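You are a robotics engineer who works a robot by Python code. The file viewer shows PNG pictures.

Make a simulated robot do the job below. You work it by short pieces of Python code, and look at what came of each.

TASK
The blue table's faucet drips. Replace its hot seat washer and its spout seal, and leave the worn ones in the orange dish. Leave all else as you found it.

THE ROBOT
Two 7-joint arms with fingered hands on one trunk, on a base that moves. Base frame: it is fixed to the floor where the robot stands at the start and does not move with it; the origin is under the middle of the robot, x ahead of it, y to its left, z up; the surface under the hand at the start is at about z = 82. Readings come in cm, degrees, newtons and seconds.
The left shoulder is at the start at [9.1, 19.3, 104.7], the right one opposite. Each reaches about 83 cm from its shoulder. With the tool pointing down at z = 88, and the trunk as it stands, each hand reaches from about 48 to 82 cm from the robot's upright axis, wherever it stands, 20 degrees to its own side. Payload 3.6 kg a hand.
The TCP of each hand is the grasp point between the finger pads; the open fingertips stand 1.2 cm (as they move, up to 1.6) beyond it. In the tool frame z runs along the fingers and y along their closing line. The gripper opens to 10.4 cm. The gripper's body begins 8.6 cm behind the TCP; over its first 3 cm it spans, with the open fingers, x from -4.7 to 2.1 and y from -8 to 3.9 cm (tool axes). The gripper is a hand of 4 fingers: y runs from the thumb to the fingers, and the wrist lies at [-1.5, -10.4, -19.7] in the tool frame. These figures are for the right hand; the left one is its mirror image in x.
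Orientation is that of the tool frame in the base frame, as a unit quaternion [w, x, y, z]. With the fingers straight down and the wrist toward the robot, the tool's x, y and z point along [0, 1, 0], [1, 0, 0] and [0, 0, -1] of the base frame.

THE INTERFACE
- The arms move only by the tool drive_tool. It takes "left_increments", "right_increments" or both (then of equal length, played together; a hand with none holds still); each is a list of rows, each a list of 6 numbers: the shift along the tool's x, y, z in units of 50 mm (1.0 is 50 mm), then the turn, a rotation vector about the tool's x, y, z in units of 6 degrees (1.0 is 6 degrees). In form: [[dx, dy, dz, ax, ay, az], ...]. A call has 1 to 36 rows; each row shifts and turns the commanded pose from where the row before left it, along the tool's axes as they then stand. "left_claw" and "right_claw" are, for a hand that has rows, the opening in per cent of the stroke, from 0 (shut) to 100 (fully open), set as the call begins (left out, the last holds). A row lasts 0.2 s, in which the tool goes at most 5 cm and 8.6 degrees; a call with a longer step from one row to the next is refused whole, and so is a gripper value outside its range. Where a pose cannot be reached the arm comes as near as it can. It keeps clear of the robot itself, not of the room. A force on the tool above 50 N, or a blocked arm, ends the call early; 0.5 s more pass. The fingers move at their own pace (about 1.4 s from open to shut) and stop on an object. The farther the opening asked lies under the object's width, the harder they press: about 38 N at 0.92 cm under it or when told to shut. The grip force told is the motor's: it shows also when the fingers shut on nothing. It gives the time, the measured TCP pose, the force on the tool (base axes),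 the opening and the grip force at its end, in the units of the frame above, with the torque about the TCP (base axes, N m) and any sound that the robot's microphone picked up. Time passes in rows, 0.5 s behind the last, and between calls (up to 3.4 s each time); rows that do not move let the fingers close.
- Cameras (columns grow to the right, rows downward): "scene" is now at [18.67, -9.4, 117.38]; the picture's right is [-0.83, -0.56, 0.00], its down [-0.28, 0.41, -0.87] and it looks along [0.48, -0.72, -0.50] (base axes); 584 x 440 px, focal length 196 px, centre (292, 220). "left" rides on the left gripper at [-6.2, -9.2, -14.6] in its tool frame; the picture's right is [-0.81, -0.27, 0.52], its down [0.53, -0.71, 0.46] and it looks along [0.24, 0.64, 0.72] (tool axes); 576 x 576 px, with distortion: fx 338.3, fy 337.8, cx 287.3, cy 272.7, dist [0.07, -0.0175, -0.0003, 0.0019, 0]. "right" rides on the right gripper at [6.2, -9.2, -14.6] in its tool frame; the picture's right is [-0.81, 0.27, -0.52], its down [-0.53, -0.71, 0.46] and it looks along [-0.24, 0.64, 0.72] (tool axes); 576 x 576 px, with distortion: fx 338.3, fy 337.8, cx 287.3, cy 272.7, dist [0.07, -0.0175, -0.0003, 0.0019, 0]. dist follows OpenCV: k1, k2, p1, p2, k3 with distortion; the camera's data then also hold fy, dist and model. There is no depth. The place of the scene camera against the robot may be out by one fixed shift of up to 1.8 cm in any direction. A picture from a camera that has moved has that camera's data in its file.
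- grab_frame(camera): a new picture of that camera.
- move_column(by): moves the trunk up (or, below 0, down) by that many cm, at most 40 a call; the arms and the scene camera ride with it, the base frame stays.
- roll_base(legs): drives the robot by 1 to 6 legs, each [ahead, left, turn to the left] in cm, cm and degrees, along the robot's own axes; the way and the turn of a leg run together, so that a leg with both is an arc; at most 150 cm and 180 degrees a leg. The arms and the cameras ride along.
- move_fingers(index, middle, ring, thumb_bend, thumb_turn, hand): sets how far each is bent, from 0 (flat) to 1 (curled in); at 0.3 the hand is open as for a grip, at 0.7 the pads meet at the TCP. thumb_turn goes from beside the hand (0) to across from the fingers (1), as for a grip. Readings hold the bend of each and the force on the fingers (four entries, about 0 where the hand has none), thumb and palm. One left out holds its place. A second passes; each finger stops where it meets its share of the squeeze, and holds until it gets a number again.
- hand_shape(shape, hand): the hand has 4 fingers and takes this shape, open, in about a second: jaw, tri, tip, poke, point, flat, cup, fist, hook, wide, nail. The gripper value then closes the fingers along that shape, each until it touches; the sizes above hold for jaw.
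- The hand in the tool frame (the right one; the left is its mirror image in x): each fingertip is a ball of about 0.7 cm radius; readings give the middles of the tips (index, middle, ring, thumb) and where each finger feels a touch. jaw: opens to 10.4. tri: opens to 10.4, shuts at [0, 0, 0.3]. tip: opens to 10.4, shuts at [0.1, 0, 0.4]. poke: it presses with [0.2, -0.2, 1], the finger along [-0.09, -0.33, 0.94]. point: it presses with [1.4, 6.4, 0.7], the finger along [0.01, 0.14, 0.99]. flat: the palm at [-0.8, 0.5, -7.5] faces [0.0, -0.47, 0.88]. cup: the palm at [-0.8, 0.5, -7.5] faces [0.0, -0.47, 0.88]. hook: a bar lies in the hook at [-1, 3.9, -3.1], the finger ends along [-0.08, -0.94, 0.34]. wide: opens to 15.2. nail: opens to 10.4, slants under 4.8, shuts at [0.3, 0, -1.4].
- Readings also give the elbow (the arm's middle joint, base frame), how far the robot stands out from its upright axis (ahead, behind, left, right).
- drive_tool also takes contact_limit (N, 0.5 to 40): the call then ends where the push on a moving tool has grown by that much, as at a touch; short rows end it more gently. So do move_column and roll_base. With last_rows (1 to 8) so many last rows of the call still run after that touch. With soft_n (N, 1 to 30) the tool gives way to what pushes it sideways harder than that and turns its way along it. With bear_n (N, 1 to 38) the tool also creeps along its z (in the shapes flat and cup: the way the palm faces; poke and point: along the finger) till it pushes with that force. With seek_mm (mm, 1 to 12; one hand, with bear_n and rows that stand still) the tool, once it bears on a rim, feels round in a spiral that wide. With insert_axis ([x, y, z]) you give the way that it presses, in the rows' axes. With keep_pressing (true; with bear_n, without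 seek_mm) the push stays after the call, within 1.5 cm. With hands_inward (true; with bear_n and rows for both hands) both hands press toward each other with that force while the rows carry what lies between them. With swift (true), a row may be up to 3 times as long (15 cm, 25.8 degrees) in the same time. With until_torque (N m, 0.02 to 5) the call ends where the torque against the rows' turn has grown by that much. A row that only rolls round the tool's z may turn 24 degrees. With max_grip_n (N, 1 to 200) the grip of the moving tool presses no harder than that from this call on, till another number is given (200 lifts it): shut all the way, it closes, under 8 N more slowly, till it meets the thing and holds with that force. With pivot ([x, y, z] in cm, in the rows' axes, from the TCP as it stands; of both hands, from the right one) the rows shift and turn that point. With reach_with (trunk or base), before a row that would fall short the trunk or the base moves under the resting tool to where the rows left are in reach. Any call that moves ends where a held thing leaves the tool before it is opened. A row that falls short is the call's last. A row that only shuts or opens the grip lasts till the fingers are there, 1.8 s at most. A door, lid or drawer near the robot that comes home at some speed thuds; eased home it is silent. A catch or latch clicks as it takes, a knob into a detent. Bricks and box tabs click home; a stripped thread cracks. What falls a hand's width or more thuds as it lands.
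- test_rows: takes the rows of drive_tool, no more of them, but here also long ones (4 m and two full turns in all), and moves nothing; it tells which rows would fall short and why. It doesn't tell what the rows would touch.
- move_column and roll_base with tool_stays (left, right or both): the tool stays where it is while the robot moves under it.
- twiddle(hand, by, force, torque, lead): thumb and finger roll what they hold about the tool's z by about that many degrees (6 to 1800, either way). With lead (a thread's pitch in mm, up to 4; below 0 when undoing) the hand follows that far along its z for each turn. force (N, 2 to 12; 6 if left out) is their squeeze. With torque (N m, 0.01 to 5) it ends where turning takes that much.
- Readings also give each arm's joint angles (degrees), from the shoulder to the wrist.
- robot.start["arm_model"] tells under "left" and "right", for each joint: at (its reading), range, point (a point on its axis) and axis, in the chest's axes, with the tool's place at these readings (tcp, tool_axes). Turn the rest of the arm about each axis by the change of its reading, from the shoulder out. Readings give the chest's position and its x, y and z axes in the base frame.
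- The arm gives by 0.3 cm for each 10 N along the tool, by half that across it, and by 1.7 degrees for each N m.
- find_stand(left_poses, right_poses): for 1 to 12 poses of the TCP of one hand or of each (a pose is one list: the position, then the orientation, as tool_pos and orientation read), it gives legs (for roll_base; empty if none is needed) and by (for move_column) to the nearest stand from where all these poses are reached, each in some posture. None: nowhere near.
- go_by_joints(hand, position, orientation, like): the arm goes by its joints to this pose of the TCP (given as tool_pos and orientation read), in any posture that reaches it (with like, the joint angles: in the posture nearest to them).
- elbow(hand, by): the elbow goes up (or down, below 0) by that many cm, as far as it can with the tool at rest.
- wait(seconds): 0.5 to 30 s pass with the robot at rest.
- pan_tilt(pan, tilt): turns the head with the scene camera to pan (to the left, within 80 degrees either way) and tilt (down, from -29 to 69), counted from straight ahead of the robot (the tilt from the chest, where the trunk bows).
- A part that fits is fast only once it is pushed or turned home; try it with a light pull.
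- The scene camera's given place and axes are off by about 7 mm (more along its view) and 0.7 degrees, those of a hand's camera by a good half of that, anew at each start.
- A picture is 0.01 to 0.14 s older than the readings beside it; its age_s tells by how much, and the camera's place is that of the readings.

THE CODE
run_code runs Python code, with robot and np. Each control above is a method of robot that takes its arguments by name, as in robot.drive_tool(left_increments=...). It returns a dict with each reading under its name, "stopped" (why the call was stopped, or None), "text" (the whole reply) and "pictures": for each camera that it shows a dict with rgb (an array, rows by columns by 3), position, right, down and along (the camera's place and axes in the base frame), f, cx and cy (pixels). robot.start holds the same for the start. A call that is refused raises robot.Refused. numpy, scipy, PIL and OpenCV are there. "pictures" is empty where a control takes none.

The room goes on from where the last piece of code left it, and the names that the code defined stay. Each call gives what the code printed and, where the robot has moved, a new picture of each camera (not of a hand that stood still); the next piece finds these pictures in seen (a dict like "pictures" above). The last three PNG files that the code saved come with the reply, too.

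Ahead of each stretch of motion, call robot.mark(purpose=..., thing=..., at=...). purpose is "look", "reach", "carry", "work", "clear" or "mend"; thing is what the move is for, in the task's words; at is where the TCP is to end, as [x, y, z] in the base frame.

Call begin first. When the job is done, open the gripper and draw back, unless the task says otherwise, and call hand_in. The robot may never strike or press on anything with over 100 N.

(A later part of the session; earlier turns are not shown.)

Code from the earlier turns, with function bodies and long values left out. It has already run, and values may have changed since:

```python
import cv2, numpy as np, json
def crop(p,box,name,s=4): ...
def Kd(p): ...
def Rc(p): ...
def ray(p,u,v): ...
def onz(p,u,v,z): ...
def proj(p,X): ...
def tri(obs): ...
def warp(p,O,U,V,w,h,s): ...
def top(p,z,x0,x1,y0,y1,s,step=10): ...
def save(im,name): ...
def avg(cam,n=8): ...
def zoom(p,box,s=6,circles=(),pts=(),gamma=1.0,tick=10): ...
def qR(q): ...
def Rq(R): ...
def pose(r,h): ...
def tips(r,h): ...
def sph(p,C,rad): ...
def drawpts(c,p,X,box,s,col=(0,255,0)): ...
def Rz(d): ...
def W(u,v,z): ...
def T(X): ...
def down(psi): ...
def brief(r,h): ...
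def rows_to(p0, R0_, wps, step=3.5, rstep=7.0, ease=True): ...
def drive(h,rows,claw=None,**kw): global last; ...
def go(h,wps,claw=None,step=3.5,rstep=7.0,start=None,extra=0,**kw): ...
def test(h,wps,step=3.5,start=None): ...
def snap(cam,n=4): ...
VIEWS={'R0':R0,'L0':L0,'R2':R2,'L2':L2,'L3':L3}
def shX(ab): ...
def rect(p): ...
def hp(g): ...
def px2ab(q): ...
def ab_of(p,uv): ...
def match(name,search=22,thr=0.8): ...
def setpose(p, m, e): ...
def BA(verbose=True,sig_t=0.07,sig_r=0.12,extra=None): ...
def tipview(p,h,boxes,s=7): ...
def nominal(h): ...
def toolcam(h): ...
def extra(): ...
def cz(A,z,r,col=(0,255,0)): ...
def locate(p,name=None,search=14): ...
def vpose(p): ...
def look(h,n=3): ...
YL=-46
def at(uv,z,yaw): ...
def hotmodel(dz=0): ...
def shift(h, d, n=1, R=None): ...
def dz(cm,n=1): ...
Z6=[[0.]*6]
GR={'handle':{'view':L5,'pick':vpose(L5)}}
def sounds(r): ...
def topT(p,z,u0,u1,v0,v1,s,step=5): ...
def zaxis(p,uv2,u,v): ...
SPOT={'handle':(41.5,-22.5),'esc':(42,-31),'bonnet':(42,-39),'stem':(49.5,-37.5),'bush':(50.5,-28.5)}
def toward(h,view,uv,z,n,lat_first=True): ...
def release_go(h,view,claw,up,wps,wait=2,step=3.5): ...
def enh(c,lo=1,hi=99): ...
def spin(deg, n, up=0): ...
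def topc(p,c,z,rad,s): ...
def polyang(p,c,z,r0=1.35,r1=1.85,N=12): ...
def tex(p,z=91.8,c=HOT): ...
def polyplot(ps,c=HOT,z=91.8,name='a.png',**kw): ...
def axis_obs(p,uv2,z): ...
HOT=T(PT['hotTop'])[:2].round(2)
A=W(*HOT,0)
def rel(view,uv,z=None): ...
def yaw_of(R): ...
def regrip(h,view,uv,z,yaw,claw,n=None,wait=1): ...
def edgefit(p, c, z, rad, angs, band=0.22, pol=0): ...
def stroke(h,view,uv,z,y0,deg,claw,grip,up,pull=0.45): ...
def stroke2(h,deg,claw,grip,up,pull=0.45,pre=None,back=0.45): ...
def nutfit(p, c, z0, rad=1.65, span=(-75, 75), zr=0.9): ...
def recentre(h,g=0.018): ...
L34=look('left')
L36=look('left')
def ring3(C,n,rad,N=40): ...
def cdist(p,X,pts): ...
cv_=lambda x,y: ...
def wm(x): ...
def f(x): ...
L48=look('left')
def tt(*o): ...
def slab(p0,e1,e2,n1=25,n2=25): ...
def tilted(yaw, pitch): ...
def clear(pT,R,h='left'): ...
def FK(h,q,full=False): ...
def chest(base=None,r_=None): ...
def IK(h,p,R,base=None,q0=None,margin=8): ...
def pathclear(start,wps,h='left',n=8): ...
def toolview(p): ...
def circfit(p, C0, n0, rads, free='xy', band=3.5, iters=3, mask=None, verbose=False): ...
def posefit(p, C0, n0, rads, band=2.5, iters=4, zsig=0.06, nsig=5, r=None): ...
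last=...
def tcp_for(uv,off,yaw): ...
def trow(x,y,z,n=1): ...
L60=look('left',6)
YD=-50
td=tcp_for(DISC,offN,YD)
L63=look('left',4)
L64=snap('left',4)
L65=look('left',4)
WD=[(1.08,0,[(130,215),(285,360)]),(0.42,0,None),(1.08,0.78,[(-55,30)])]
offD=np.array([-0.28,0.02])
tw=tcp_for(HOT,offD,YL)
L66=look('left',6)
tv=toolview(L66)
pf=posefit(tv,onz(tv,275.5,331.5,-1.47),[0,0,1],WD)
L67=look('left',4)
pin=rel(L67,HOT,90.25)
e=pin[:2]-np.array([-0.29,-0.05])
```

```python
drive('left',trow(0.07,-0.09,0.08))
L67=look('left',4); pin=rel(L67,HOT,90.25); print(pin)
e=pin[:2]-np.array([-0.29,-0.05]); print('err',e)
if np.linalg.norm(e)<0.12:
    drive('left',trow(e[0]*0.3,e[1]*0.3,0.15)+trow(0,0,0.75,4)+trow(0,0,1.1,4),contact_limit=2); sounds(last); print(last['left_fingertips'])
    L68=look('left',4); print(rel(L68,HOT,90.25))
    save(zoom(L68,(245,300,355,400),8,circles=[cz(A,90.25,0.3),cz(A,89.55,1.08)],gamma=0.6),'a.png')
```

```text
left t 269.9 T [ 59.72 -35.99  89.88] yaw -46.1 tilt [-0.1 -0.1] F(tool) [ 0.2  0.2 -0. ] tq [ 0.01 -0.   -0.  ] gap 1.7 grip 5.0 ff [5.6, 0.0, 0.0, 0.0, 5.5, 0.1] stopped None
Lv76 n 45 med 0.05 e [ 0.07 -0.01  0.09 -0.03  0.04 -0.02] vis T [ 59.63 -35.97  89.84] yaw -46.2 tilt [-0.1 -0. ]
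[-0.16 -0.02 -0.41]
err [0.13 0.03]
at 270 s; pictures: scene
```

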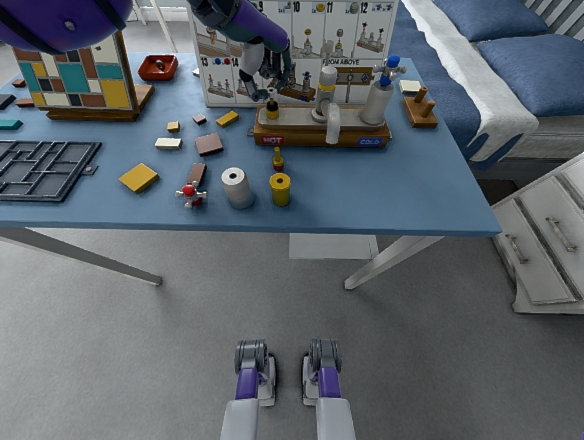

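```python
drive('left',trow(0.05,0.0,0.1)+trow(0,0,0.8,5)+trow(0,0,1.1,4),contact_limit=2); sounds(last); print(last['left_fingertips'])
L68=look('left',4); print(rel(L68,HOT,90.25))
save(zoom(L68,(245,300,355,400),8,circles=[cz(A,90.25,0.3),cz(A,89.55,1.08)],gamma=0.6),'a.png')
```

```text
left t 272.6 T [ 59.71 -35.98  88.14] yaw -46.1 tilt [-0.2 -0.1] F(tool) [ 0.5 -0.4 -0.1] tq [-0.01  0.01 -0.01] gap 1.75 grip 4.7 ff [5.2, 0.0, 0.1, 0.0, 5.2, 0.0] stopped stopped in row 10 (left hand): the force on the tool changed by as much as was asked; the commanded pose now lies on the row's line, as far along as the tool got
[[-0.26, 1.5, -1.4], [0.79, -0.26, -5.7], [2.52, -0.49, -6.37], [-0.22, -1.7, -1.45]]
Lv77 n 37 med 0.08 e [ 0.13  0.12  0.06 -0.09  0.08  0.05] vis T [ 59.7  -35.95  88.06] yaw -46.2 tilt [-0.1 -0. ]
[-0.23 -0.06 -2.19]
at 273 s; pictures: scene, left, a.png
```

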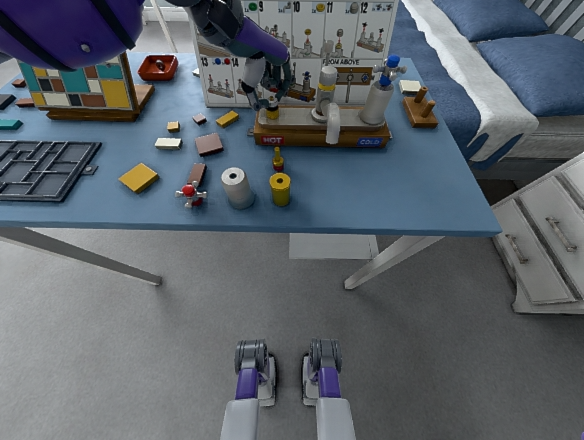

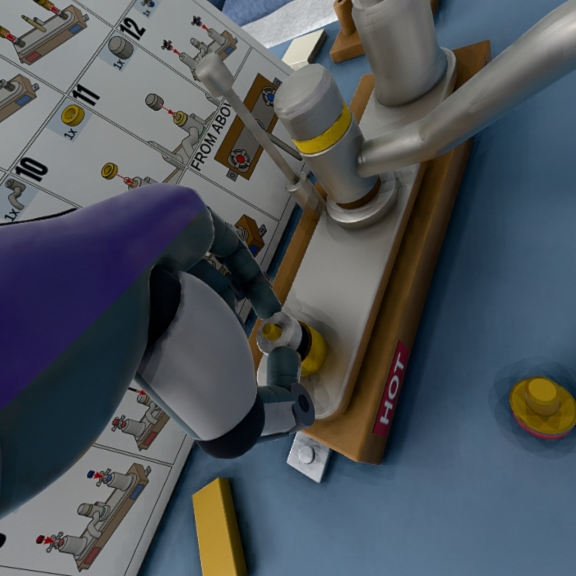

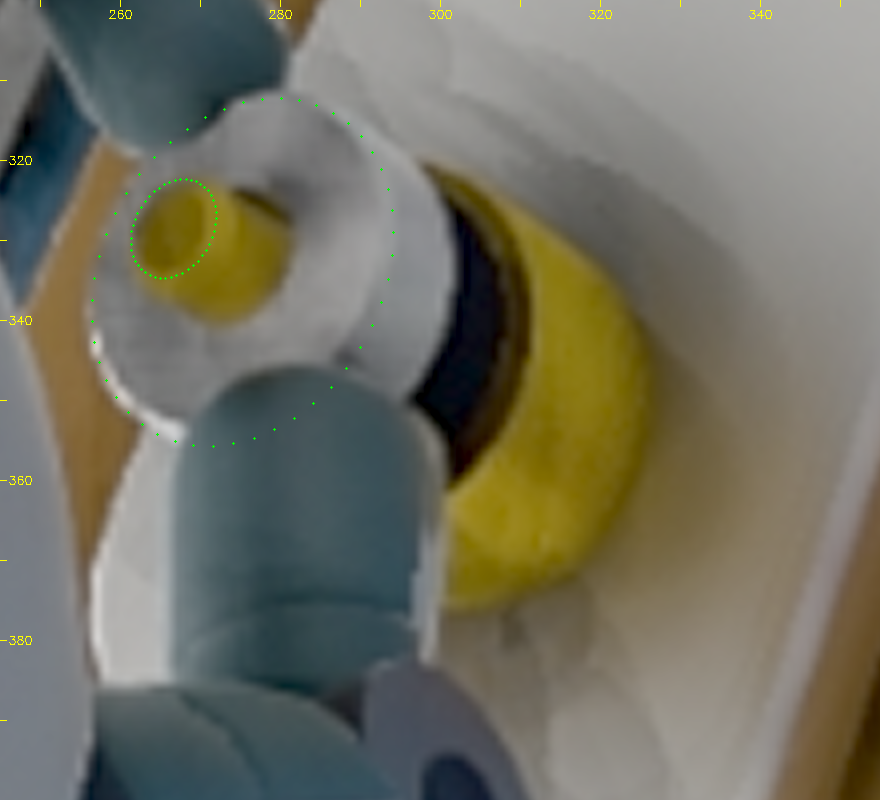

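```python
print('stem top',tt((L63,323.5,157),(L48,510,406),(L60,538.5,399)))
STEM=T(vpose(L36)[0]+vpose(L36)[1]@np.array([-0.05,-0.03,0]))[:2]; print(STEM)
robot.mark(purpose="reach",thing="hot stem",at=list(W(*STEM,85.1)))
release_go('left',L68,31,3.2,[at((54,-36.8),92,YL),at(STEM,91,YL)],step=2.5)
last=robot.hand_shape(shape='tip',hand='left'); brief(last,'left')
L69=look('left',4)
go('left',[at(STEM,87.6,YL)],claw=24,step=1.0,start=vpose(L69),extra=2)
L70=look('left',4); print(rel(L70,STEM),last['left_fingertips'])
Ast=W(*STEM,0)
save(zoom(L70,(255,300,365,400),9,circles=[cz(Ast,86.8,0.42),cz(Ast,83.7,1.0),cz(Ast,82.0,1.05)],gamma=0.6),'a.png')
```

```text
stem top (array([ 49.51, -37.39,  86.57]), [0.04, 0.05, 0.03])
[ 49.44836856 -37.45530351]
left t 275.9 T [ 49.53 -37.42  91.12] yaw -46.1 tilt [-0.1 -0.1] F(tool) [-0.9 -0.5  0.6] tq [ 0.01 -0.01 -0.02] gap 3.2 grip 0.0 ff [0.0, 0.0, 0.0, 0.0, 0.0, 0.0] stopped None
left t 276.8 T [ 49.55 -37.42  91.13] yaw -46.3 tilt [-0.1 -0.2] F(tool) [-0.8  0.1 -0.2] tq [ 0.   -0.02 -0.02] gap 9.08 grip 0.0 ff [0.0, 0.1, 0.0, 0.1, 0.1, 0.0] stopped None
Lv78 n 33 med 0.06 e [ 0.09  0.04 -0.04  0.13 -0.02  0.07] vis T [ 49.52 -37.4   91.05] yaw -46.2 tilt [-0.1 -0.1]
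left t 280.4 T [ 49.47 -37.52  87.46] yaw -45.8 tilt [-0.3 -0. ] F(tool) [-0.   0.4 -0.1] tq [ 0.02 -0.01 -0.02] gap 2.42 grip 0.0 ff [0.1, 0.0, 0.0, 0.0, 0.0, 0.1] stopped None
Lv79 n 23 med 0.08 e [ 0.02 -0.02 -0.01 -0.05 -0.02  0.03] vis T [ 49.42 -37.38  87.49] yaw -45.7 tilt [-0.  0.]
[-0.03  0.07 -0.  ] [[-0.11, 1.39, 0.3], [0.96, -0.33, -5.03], [2.54, -0.73, -5.82], [0.0, -1.65, 0.13]]
at 280 s; pictures: scene, left, a.png
```

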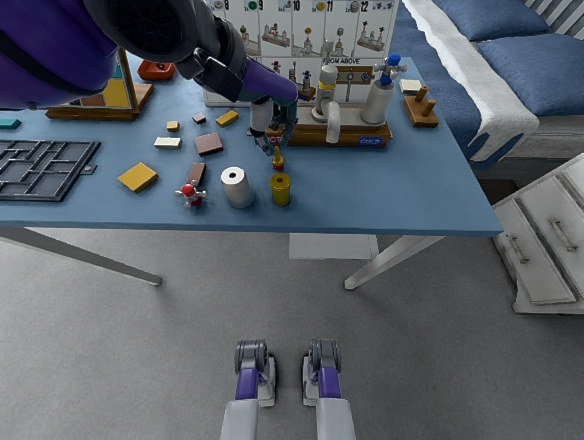

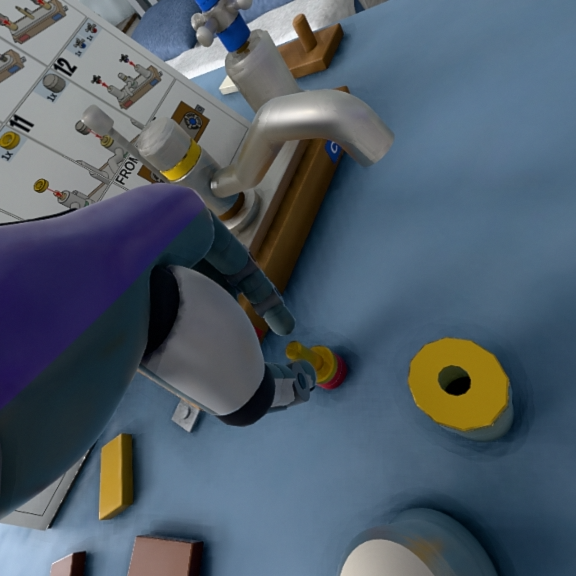

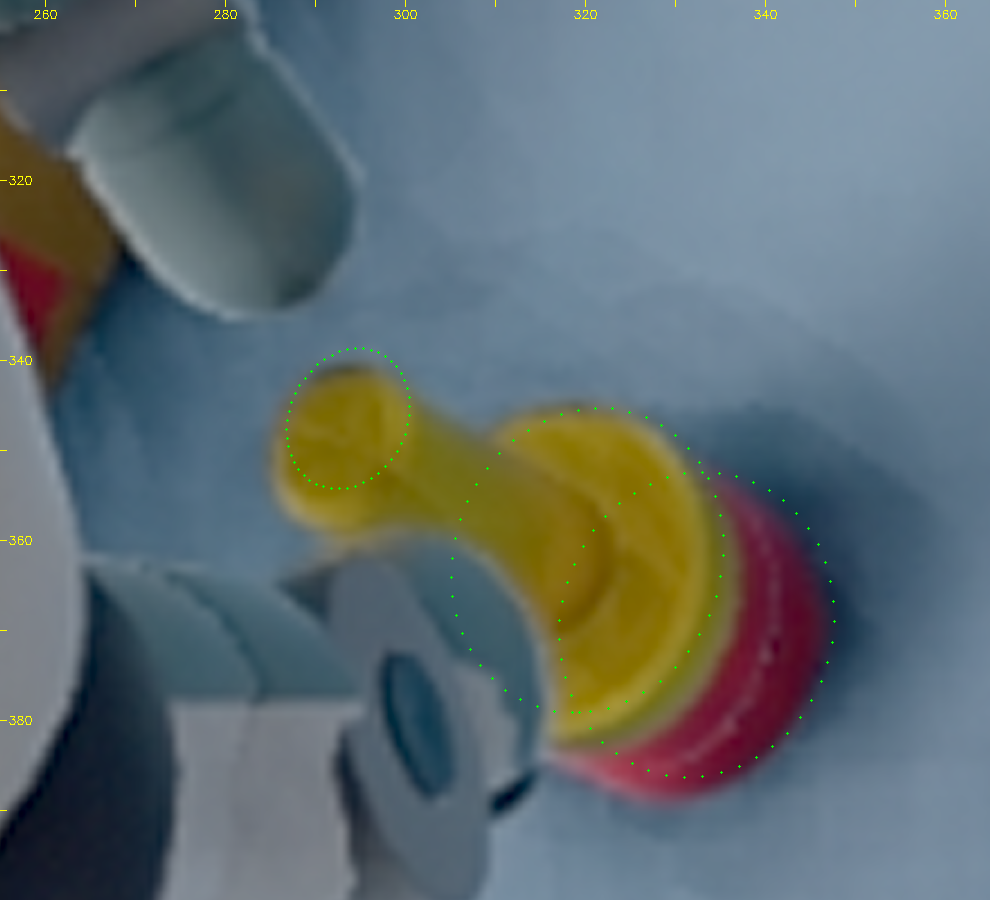

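```python
SR=[(1.05,0,[(-50,100)]),(0.47,4.65,[(110,280)])]
C_=circfit(L70,W(*STEM,82.0),[0,0,1],SR); print(T(C_[0]).round(2),C_[1:]); STEM=T(C_[0])[:2]; e=rel(L70,STEM); print(e)
drive('left',trow((e[0]+0.06)*0.8,(e[1]+0.05)*0.8,0.7)+dz(-1.55,3),contact_limit=2.5); print(last['left_fingertips'])
L71=look('left',4); print(rel(L71,STEM))
C_=circfit(L71,W(*STEM,82.0),[0,0,1],SR); print(T(C_[0]).round(2),C_[1:],rel(L71,T(C_[0])[:2]))
Ast=C_[0]; save(zoom(L71,(245,300,355,400),9,circles=[cz(Ast,86.7,0.42),cz(Ast,83.7,1.0),cz(Ast,82.0,1.05)],gamma=0.6),'a.png')
```

```text
[ 49.47 -37.36  82.  ] (0.34, 63)
[ 0.05  0.02 -0.  ]
left t 281.6 T [ 49.56 -37.52  85.38] yaw -45.8 tilt [-0.3 -0. ] F(tool) [-0.7  0.8  0.4] tq [ 0.02  0.01 -0.02] gap 2.54 grip 0.1 ff [0.0, 0.1, 0.0, 0.0, 0.0, 0.1] stopped None
[[-0.14, 1.87, 0.36], [0.84, -0.36, -4.68], [2.51, -0.7, -5.54], [0.07, -2.08, 0.36]]
Lv80 n 20 med 0.07 e [-0.01 -0.08  0.1   0.    0.02  0.03] vis T [ 49.45 -37.39  85.43] yaw -45.7 tilt [-0.1  0. ]
[ 0.03 -0.01 -0.  ]
[ 49.48 -37.36  82.  ] (0.39, 60) [ 0.04  0.   -0.  ]
at 282 s; pictures: scene, left, a.png
```

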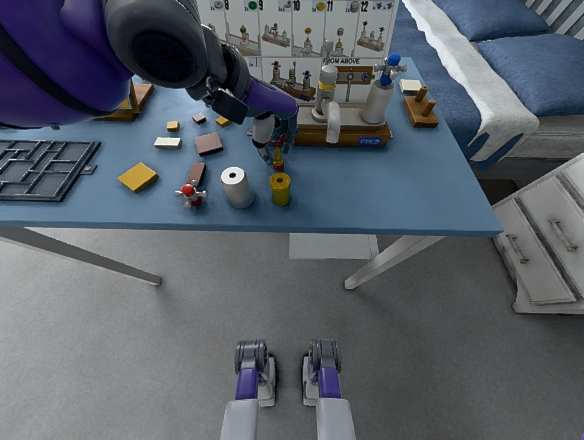

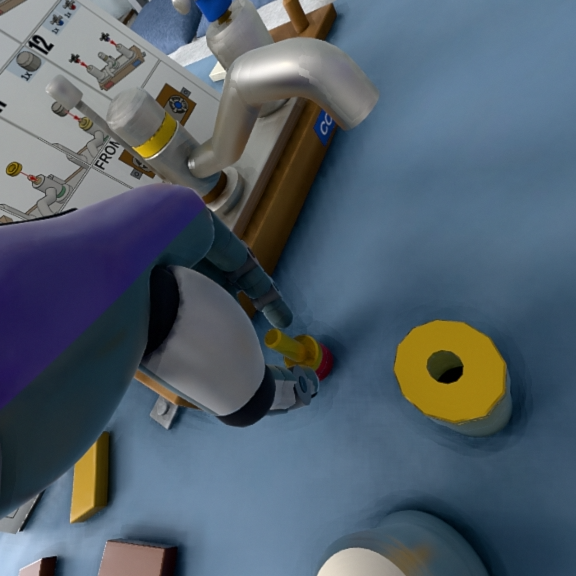

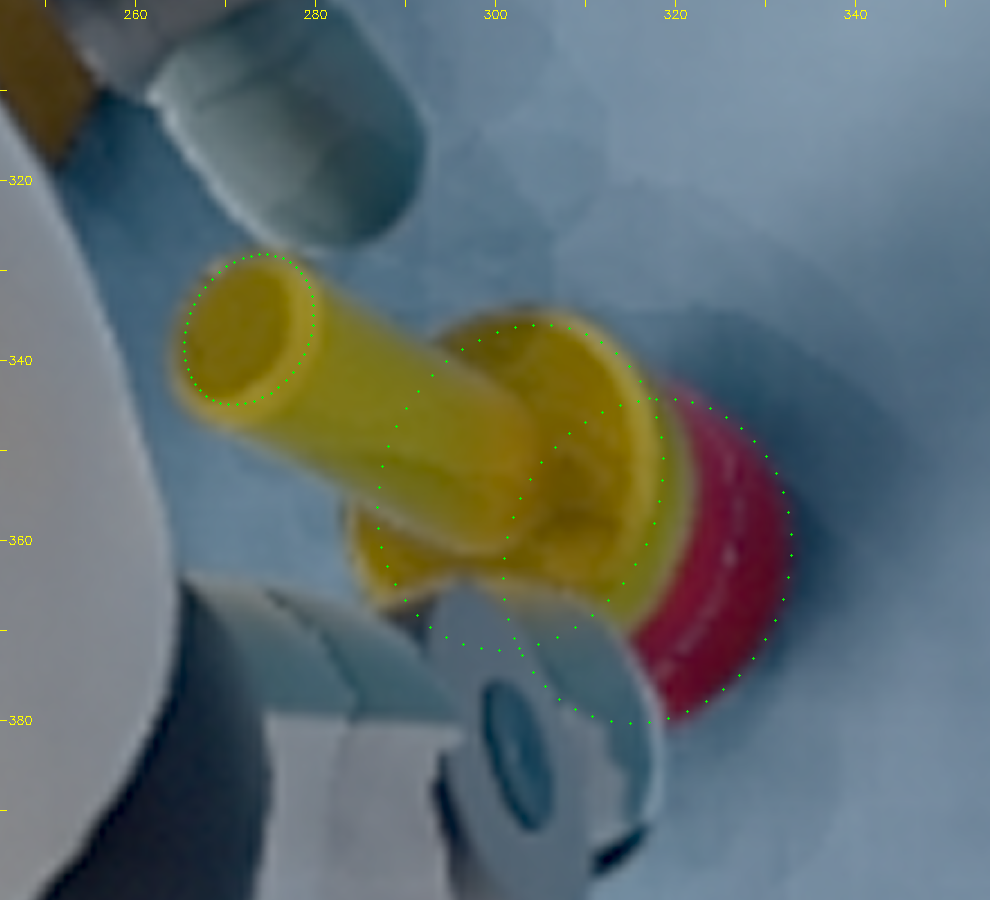

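```python
drive('left',trow(0.03,0,0.25)+Z6*6,claw=0,max_grip_n=8); print(last['left_fingertips'],last.get('left_touch'))
L72=look('left',4); zb=T(vpose(L72)[0])[2]-82.0
def stemfit(q,zb):
    tv=toolview(q); return posefit(tv,[0,0,zb],[0,0,-1],[(1.05,0,[(-50,85)]),(0.47,4.65,[(130,290)]),(1.08,1.75,[(-100,-40)])],band=4,zsig=0.02)
print(zb,stemfit(L72,zb))
robot.mark(purpose="carry",thing="hot stem",at=list(W(*HOT,89.55+zb)))
if last['left_finger forces'][0]>3 and last['left_finger forces'][4]>3:
    go('left',[at(STEM,90,YL),at((55,-36.7),95.5,YL),at(HOT,95.8,YL),at(HOT,94.9,YL)],start=vpose(L72),step=2.2)
    drive('left',dz(-0.6,2))
    L73=look('left',6); print(rel(L73,HOT,90.25),stemfit(L73,zb))
    save(zoom(L73,(250,305,370,405),9,circles=[cz(A,90.25,0.3),cz(A,89.55,1.08)],gamma=0.6),'a.png')
```

```text
left t 283.5 T [ 49.44 -37.3   85.13] yaw -45.8 tilt [-0.3 -0. ] F(tool) [0.5 0.6 0.6] tq [-0.02 -0.   -0.01] gap 0.85 grip 8.2 ff [7.2, 0.0, 0.1, 0.0, 7.3, 0.0] stopped None
[[-0.03, 1.02, 0.42], [0.77, -0.43, -5.42], [2.55, -0.7, -6.25], [0.05, -0.91, 0.37]] [[-0.04, 0.71, 0.3], None, None, [0.02, -0.42, 0.24]]
Lv81 n 20 med 0.09 e [ 0.03 -0.    0.    0.03  0.03  0.01] vis T [ 49.46 -37.32  85.07] yaw -45.7 tilt [-0.  0.]
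3.069666195591708 (array([0.042, 0.145, 3.07 ]), array([-0.005,  0.032, -0.999]), 0.32)
left t 285.9 T [ 59.54 -36.2   94.88] yaw -46.4 tilt [0. 0.] F(tool) [ 0.4  0.4 -0.2] tq [0.01 0.03 0.01] gap 0.85 grip 8.1 ff [7.1, 0.0, 0.0, 0.1, 7.3, 0.0] stopped None
left t 286.6 T [ 59.59 -36.27  94.25] yaw -46.1 tilt [-0.1 -0.2] F(tool) [0.5 0.2 0.6] tq [-0.02 -0.   -0.01] gap 0.85 grip 8.2 ff [7.2, 0.1, 0.0, 0.1, 7.2, 0.0] stopped None
Lv82 n 66 med 0.04 e [ 0.06  0.07 -0.01 -0.02  0.02  0.02] vis T [ 59.59 -36.29  94.35] yaw -46.2 tilt [-0.  0.]
[ 0.09 -0.21  4.1 ] (array([0.095, 0.129, 3.07 ]), array([-0.005,  0.048, -0.999]), 0.26)
at 287 s; pictures: scene, left, a.png
```

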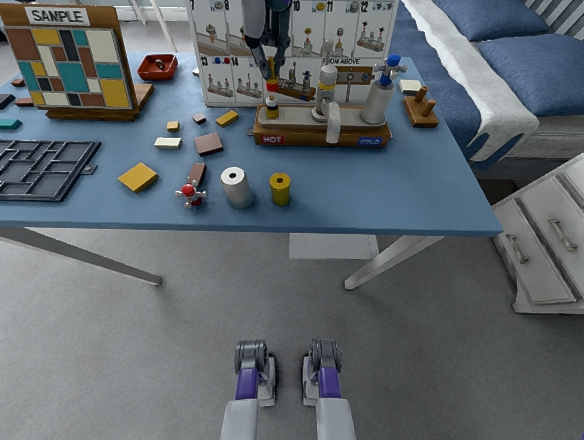

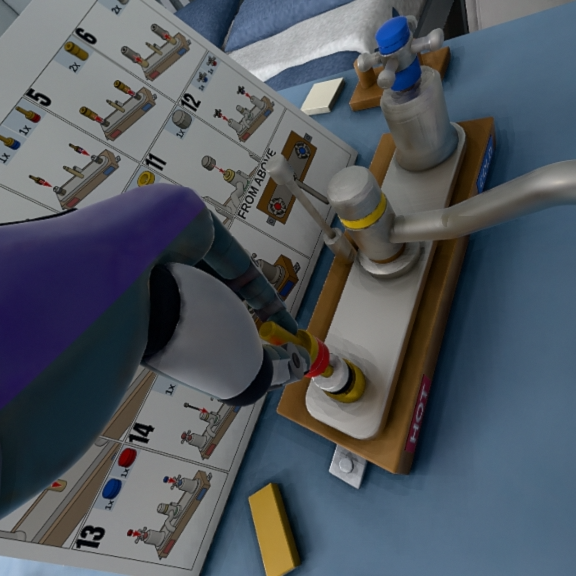

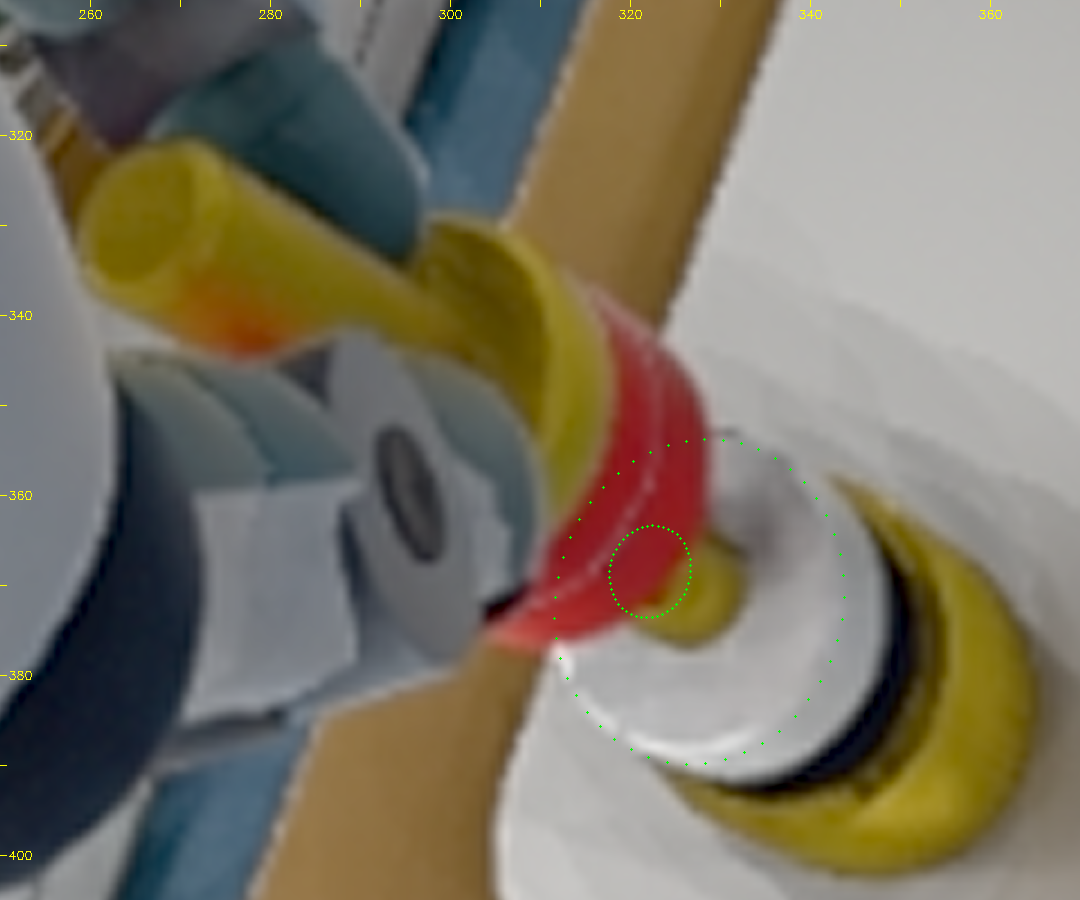

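```python
ref=stemfit(L34,3.02); print(ref,rel(L34,HOT))
bias=rel(L34,HOT)[:2]-ref[0][:2]; print('bias',bias)
def align(view,held,uv=HOT,bias=np.zeros(2)): return rel(view,uv)[:2]-bias-held[:2]
e=align(L73,stemfit(L73,zb)[0],bias=bias); print(e)
drive('left',trow(e[0]*0.8,e[1]*0.8,0.3)+trow(0,0,0.45,2))
L74=look('left',6); e=align(L74,stemfit(L74,zb)[0],bias=bias); print(e,stemfit(L74,zb),rel(L74,HOT,90.25))
```

```text
(array([ 0.049, -0.087,  3.021]), array([ 0.001,  0.036, -0.999]), 0.27) [ 0.   -0.11 -0.  ]
bias [-0.049 -0.023]
[ 0.044 -0.326]
left t 287.5 T [ 59.44 -35.98  93.43] yaw -46.1 tilt [-0.1 -0.2] F(tool) [ 0.5 -1.   0.1] tq [-0.01 -0.01 -0.01] gap 0.85 grip 8.2 ff [7.0, 0.1, 0.1, 0.1, 7.3, 0.1] stopped None
Lv83 n 68 med 0.04 e [-0.03 -0.11 -0.03 -0.04  0.07  0.07] vis T [ 59.47 -35.96  93.51] yaw -46.2 tilt [-0.1 -0. ]
[-0.092 -0.019] (array([0.081, 0.142, 3.07 ]), array([-0.008,  0.041, -0.999]), 0.36) [-0.05  0.1   3.25]
at 288 s; pictures: scene, left
```

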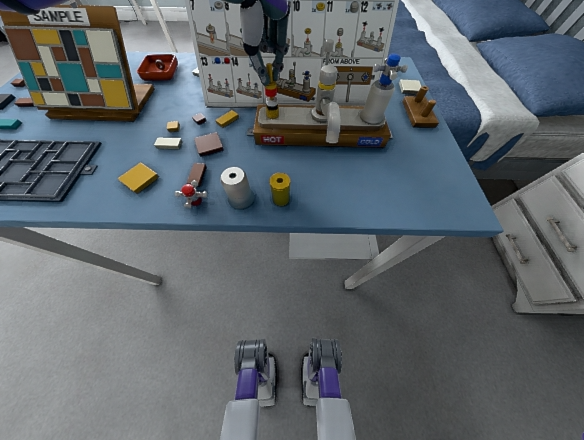

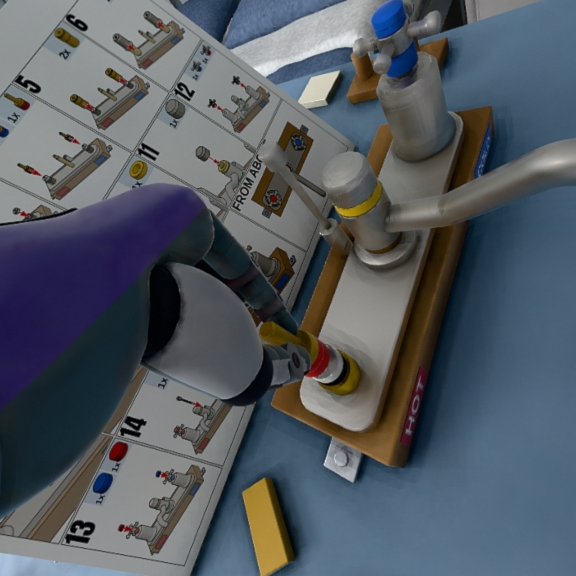

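```python
import inspect
print(brief(last) if callable(brief) else '')
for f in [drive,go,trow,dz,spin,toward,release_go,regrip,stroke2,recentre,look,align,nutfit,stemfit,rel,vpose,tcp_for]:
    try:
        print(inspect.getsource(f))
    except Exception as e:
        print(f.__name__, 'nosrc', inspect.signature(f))
print(GR.keys(), {k:list(v.keys()) for k,v in GR.items()})
print(SPOT)
```

```text
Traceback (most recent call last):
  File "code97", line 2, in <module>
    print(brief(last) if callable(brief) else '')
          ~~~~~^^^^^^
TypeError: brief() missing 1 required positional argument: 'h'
at 288 s; pictures: none, as the robot has not moved
```

```python
print({k:list(v.keys()) for k,v in GR.items()})
print(SPOT)
brief(last,'left')
```

```text
{'handle': ['view', 'pick', 'held', 'put'], 'esc': ['view', 'held', 'put'], 'bonnet': ['view', 'turned', 'free', 'held', 'put'], 'stem': ['view', 'held', 'put'], 'bush': ['view', 'held', 'put']}
{'handle': (41.5, -22.5), 'esc': (42, -31), 'bonnet': (41.8, -38.5), 'stem': (49.5, -37.5), 'bush': (50.5, -28.5)}
left t 287.5 T [ 59.44 -35.98  93.43] yaw -46.1 tilt [-0.1 -0.2] F(tool) [ 0.5 -1.   0.1] tq [-0.01 -0.01 -0.01] gap 0.85 grip 8.2 ff [7.0, 0.1, 0.1, 0.1, 7.3, 0.1] stopped None
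at 288 s; pictures: none, as the robot has not moved
```

```python
for k,v in GR.items():
    print(k,{a:(b if not isinstance(b,dict) else ('view',T(vpose(b)[0]).round(2),round(yaw_of(vpose(b)[1]),1)) if 'rgb' in b else b) for a,b in v.items()})
print(list(VIEWS))
```

```text
handle {'view': ('view', array([ 59.67, -36.03,  94.87]), -45.9), 'pick': (array([ 53.05363487, -45.18321685,  94.88033524]), array([[ 8.20989297e-01,  5.70930093e-01,  3.92466705e-03],
       [ 5.70935926e-01, -8.20994490e-01, -4.64641224e-04],
       [ 2.95685237e-03,  2.62219889e-03, -9.99992191e-01]])), 'held': ('view', array([ 59.74, -36.16,  99.24]), -45.9), 'put': ('view', array([ 41.44, -22.56,  84.03]), -46.0)}
esc {'view': ('view', array([ 59.65, -36.03,  91.26]), -46.0), 'held': ('view', array([ 59.72, -36.1 , 100.72]), -46.1), 'put': ('view', array([ 41.93, -30.83,  86.9 ]), -45.9)}
bonnet {'view': ('view', array([ 59.58, -35.98,  91.29]), -0.6), 'turned': 1475, 'free': ('view', array([ 59.55, -36.05,  92.59]), 20.1), 'held': ('view', array([ 59.63, -36.25, 101.39]), 20.1), 'put': ('view', array([ 41.68, -38.22,  86.79]), -46.3)}
stem {'view': ('view', array([ 59.58, -36.15,  92.57]), -45.8), 'held': ('view', array([ 59.53, -36.08,  96.3 ]), -45.8), 'put': ('view', array([ 49.51, -37.44,  85.06]), -46.2)}
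bush {'view': ('view', array([ 59.41, -36.08,  89.62]), -45.8), 'held': ('view', array([ 59.46, -36.25,  92.69]), -45.8), 'put': ('view', array([ 50.37, -28.41,  83.23]), -46.2)}
['R0', 'L0', 'R2', 'L2', 'L3', 'Lv5', 'Lv6', 'Lv7', 'Lv8', 'Lv9', 'Lv10', 'Lv11', 'Lv12', 'Lv13', 'Lv14', 'Lv15', 'Lv16', 'Lv17', 'Lv18', 'Lv19', 'Lv20', 'Lv21', 'Lv22', 'Lv23', 'Lv24', 'Lv25', 'Lv26', 'Lv27', 'Lv28', 'Lv29', 'Lv30', 'Lv31', 'Lv32', 'Lv33', 'Lv34', 'Lv35', 'Lv36', 'Lv37', 'Lv38', 'Lv39', 'Lv40', 'Lv41', 'Lv42', 'Lv43', 'Lv44', 'Lv45', 'Lv46', 'Lv47', 'Lv48', 'Lv49', 'Lv50', 'Lv51', 'Lv52', 'Lv53', 'Lv54', 'Lv55', 'Lv56', 'Lv57', 'Lv58', 'Lv59', 'Lv60', 'Lv61', 'Lv62', 'Lv63', 'Lv64', 'Lv65', 'Lv66', 'Lv67', 'Lv68', 'Lv69', 'Lv70', 'Lv71', 'Lv72', 'Lv73', 'Lv74', 'Lv75', 'Lv76', 'Lv77', 'Lv78', 'Lv79', 'Lv80', 'Lv81', 'Lv82', 'Lv83']
at 288 s; pictures: none, as the robot has not moved
```

```python
robot.mark(purpose="carry",thing="hot stem",at=[float(x) for x in W(59.5,-36.05,92.6)])
drive('left',trow(-0.05,0,0.1)+trow(0,0,1.15,6),contact_limit=2.5); sounds(last)
L75=look('left')
print(T(vpose(L75)[0]).round(2))
q=proj(L75,W(*HOT,91))
save(zoom(L75,(q[0]-70,q[1]-90,q[0]+70,q[1]+70),5,gamma=0.8),'a.png')
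```

```text
left t 289.6 T [ 59.43 -36.07  92.64] yaw -46.1 tilt [-0.1 -0.2] F(tool) [ 0.2 -0.1 -1. ] tq [-0.03 -0.01 -0.02] gap 0.85 grip 7.9 ff [7.4, 0.0, 0.1, 0.0, 7.5, 0.1] stopped stopped in row 7 (left hand): the force on the tool changed by as much as was asked; the commanded pose now lies on the row's line, as far along as the tool got
Lv84 n 65 med 0.05 e [ 0.13  0.02  0.03  0.02 -0.01  0.01] vis T [ 59.38 -36.06  92.66] yaw -46.2 tilt [-0.1 -0. ]
[ 59.38 -36.06  92.66]
at 290 s; pictures: scene, left, a.png
```

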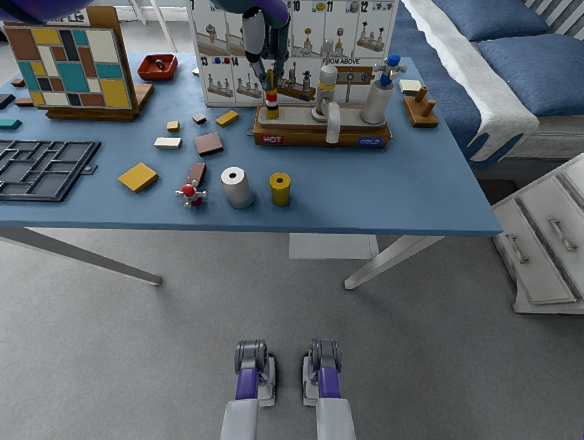

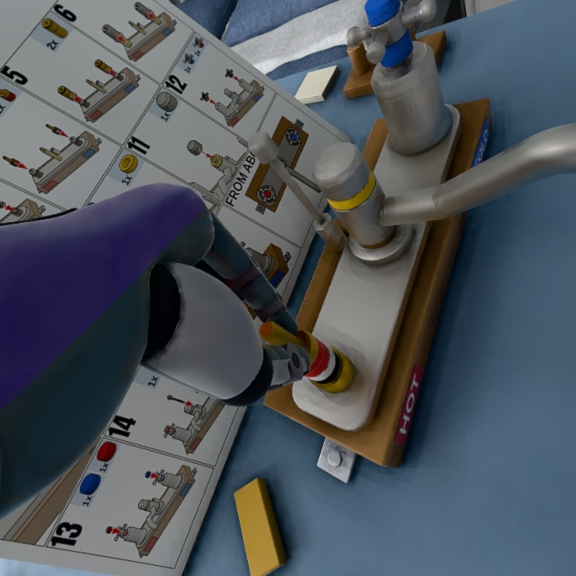

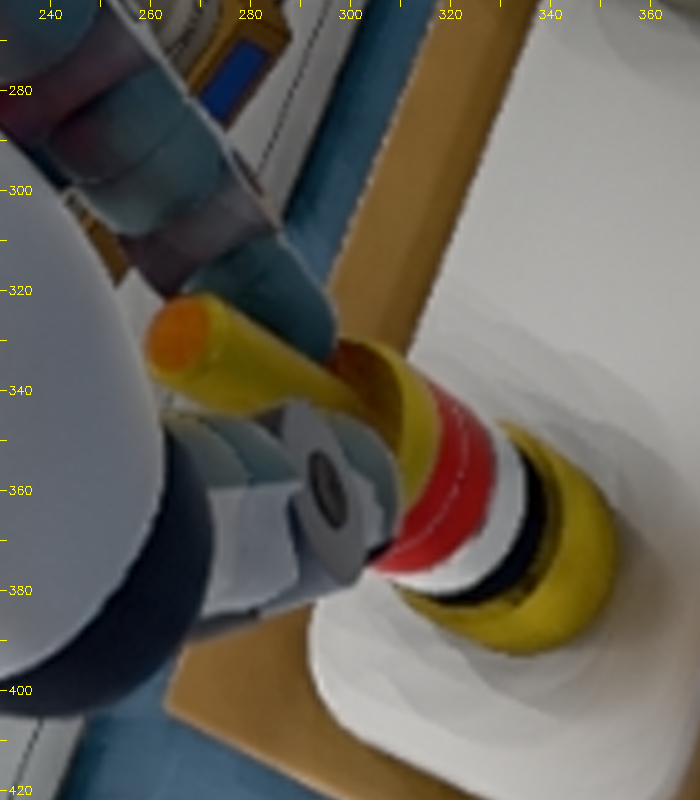

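```python
ims=[]
for p in (GR['stem']['view'],L75):
    q=proj(p,W(*HOT,90))
    ims.append(zoom(p,(q[0]-45,q[1]-45,q[0]+45,q[1]+45),7,gamma=0.8,circles=[cz(A,89.55,1.08)]))
save(np.hstack(ims),'a.png')
print(stemfit(L75,3.07))
for k in ['bonnet','esc','handle']:
    print(k,{a:(type(b).__name__) for a,b in GR[k].items()})
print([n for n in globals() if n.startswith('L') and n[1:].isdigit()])
```

```text
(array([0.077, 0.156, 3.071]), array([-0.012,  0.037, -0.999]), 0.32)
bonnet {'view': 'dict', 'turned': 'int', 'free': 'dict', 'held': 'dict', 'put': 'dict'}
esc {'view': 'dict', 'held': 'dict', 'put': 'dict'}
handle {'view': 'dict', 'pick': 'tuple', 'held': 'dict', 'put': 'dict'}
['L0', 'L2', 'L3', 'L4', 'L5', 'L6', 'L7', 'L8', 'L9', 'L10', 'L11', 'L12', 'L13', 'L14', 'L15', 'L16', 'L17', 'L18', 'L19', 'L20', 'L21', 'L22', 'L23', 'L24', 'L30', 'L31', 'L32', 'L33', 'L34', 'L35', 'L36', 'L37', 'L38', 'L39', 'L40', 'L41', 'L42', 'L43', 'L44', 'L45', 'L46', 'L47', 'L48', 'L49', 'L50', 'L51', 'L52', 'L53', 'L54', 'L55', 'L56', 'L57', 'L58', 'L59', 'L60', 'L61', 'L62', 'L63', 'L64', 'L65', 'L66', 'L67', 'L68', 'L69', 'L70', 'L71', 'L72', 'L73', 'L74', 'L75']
at 290 s; pictures: a.png
```

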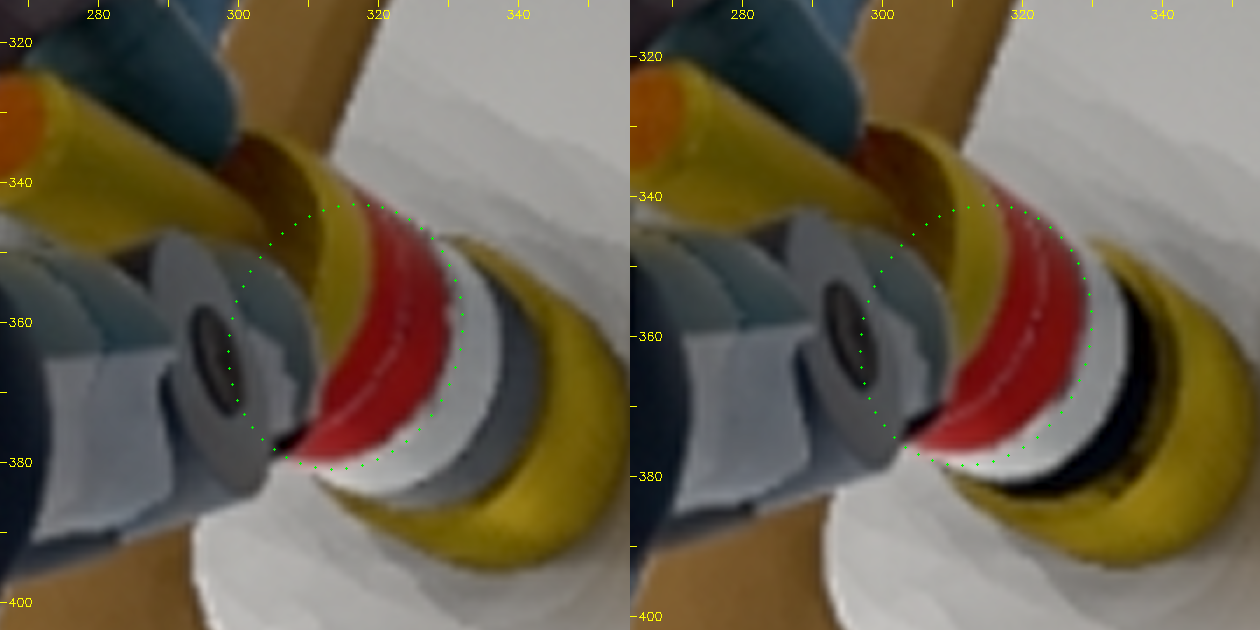

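```python
robot.mark(purpose="reach",thing="brass nut of the hot valve",at=[float(x) for x in W(41.7,-38.2,86.8)])
p,R=vpose(L75)
drive('left',Z6*2+dz(1.5)+dz(3.0),claw=24)
L76=look('left',2)
go('left',[at((55,-36.0),98.0,YL),at((43,-37.8),94.0,YL),at((41.68,-38.22),89.6,YL)],claw=48,start=vpose(L76))
L77=look('left')
c0=np.array([41.7,-38.2])
C,e,n=circfit(L77,W(*c0,87.3),[0,0,1],[(1.63,0,None)]); print(T(C).round(2),e,n)
q=proj(L77,W(*c0,86))
save(zoom(L77,(q[0]-60,q[1]-60,q[0]+60,q[1]+60),6,gamma=0.8,circles=[(C,1.63)]),'a.png')
q=proj(L76,W(*HOT,91))
save(zoom(L76,(q[0]-60,q[1]-60,q[0]+60,q[1]+60),6,gamma=0.8,circles=[cz(A,94.34,0.47)]),'b.png')
```

```text
left t 291.7 T [ 59.33 -36.04  97.18] yaw -46.1 tilt [-0.1 -0.2] F(tool) [-0.2  0.3 -0.3] tq [0.01 0.03 0.02] gap 2.6 grip 0.1 ff [0.0, 0.0, 0.1, 0.0, 0.0, 0.0] stopped None
Lv85 n 76 med 0.06 e [-0.03  0.02 -0.    0.06 -0.01  0.01] vis T [ 59.32 -35.95  97.15] yaw -46.3 tilt [-0. -0.]
left t 293.9 T [ 41.63 -38.41  89.69] yaw -45.9 tilt [0. 0.] F(tool) [-0.1  0.3  0. ] tq [ 0.01 -0.03  0.01] gap 4.91 grip 0.1 ff [0.0, 0.0, 0.0, 0.1, 0.1, 0.0] stopped None
Lv86 n 22 med 0.07 e [ 0.05  0.06 -0.01 -0.17  0.02  0.09] vis T [ 41.64 -38.23  89.77] yaw -45.8 tilt [-0.1  0.1]
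[ 41.66 -38.    87.3 ] 0.36 67
at 294 s; pictures: scene, left, a.png, b.png
```

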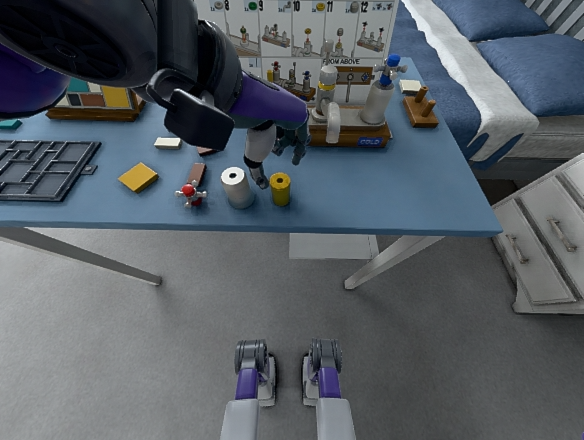

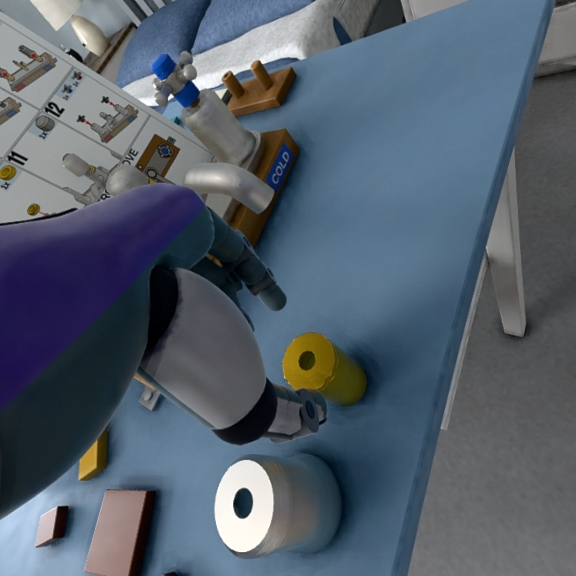

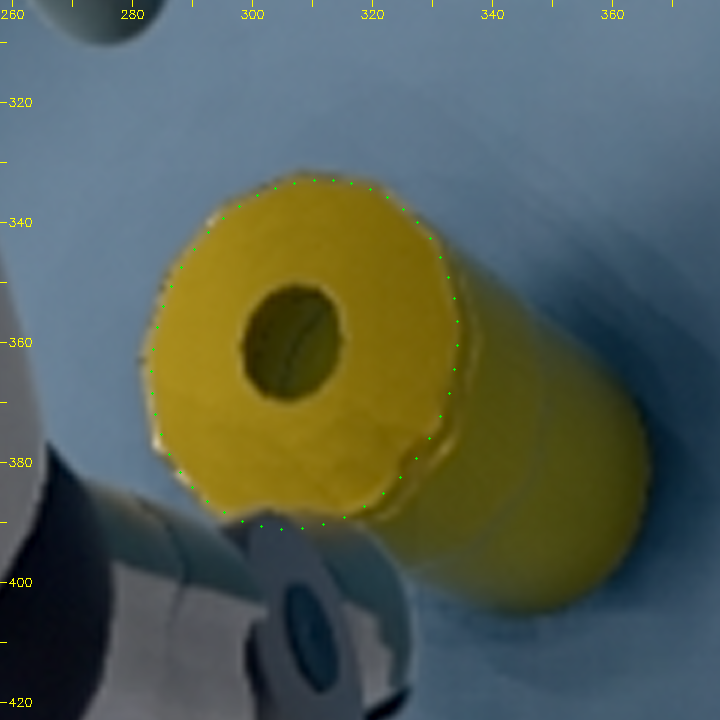

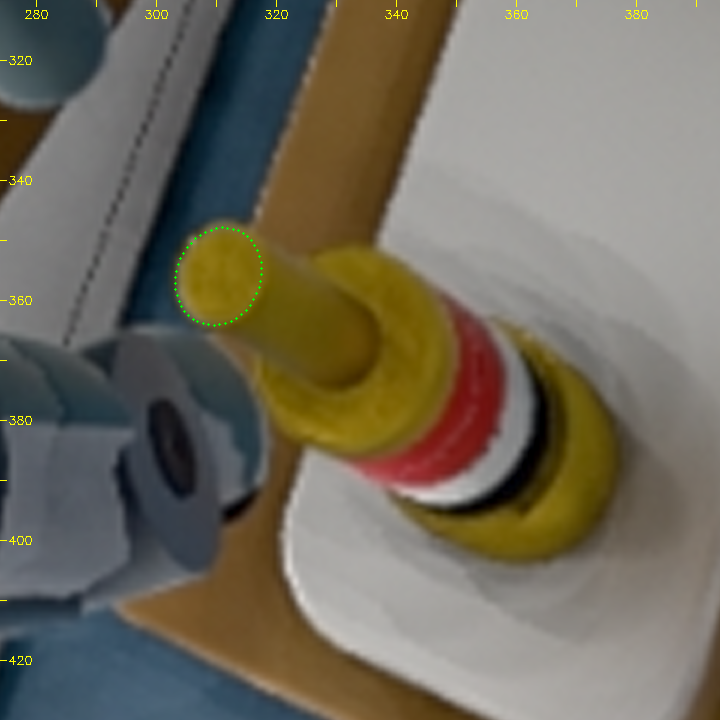

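```python
cn=T(C)[:2]; print(nutfit(L77,cn,87.1,span=(-180,180),zr=0.5))
tg=tcp_for(cn,(-0.1,-0.03),YL); print(tg)
drive('left',toward('left',L77,tg,86.75,3))
L78=look('left',2); print(rel(L78,cn,87.3))
```

```text
(np.float32(4.5732594), np.float64(87.36), 18)
[ 41.75598836 -37.95212387]
left t 294.8 T [ 41.84 -38.15  86.54] yaw -45.9 tilt [-0.1 -0.1] F(tool) [-0.1  1.   0.7] tq [-0.   -0.01 -0.01] gap 4.91 grip 0.0 ff [0.0, 0.1, 0.0, 0.1, 0.0, 0.1] stopped None
Lv87 n 13 med 0.05 e [ 0.01  0.05 -0.01 -0.05 -0.04 -0.06] vis T [ 41.9  -38.17  86.56] yaw -45.7 tilt [-0.  0.]
[-0.05 -0.28 -0.74]
at 295 s; pictures: scene, left
```

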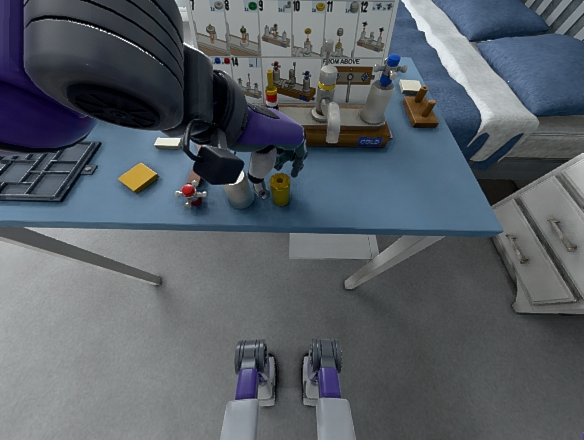

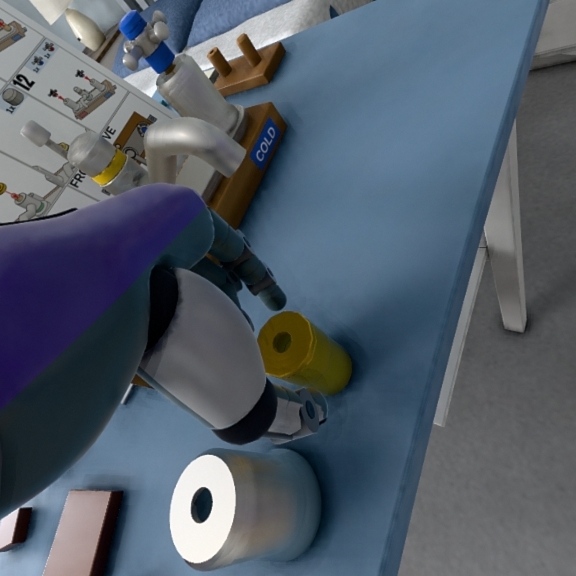

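```python
drive('left',trow(0,-0.15,-0.15)+Z6*2,claw=0,max_grip_n=16)
L79=look('left',2)
robot.mark(purpose="carry",thing="brass nut of the hot valve",at=[float(x) for x in W(*HOT,92.1)])
p,R=vpose(L79); t=T(p)
tg=tcp_for(HOT,(-0.1,-0.1),20)
go('left',[at(t[:2],90,YL),at((45,-37.3),98.5,-30),at((54,-36.3),101.0,5),at(tg,100.6,20)],start=(p,R))
L80=look('left')
tv=toolview(L80)
q=proj(tv,np.array([0,0,2.]))
save(zoom(L80,(q[0]-70,q[1]-70,q[0]+90,q[1]+90),5,gamma=0.8,circles=[cz(A,94.34,0.47)]),'a.png')
print(rel(L80,HOT,94.34))
```

```text
left t 295.9 T [ 41.82 -38.11  86.77] yaw -45.7 tilt [-0.1 -0.1] F(tool) [-0.7 -1.1 -1.2] tq [-0.02  0.01  0.02] gap 2.99 grip 11.4 ff [0.9, 0.0, 0.0, 0.0, 1.3, 0.1] stopped None
Lv88 n 14 med 0.06 e [ 0.07  0.05 -0.04 -0.03  0.04  0.01] vis T [ 41.82 -37.98  86.72] yaw -45.7 tilt [0. 0.]
left t 298.8 T [ 59.47 -35.92 100.46] yaw 19.6 tilt [-0.2 -0. ] F(tool) [ 0.2 -0.5  0.8] tq [ 0.01 -0.02  0.  ] gap 2.79 grip 16.3 ff [14.7, 0.0, 0.0, 0.1, 14.7, 0.0] stopped None
Lv89 n 95 med 0.11 e [ 0.05  0.01 -0.04 -0.18  0.02  0.04] vis T [ 59.48 -36.01 100.4 ] yaw 19.8 tilt [-0.2  0. ]
[-0.07  0.01  6.06]
at 299 s; pictures: scene, left, a.png
```

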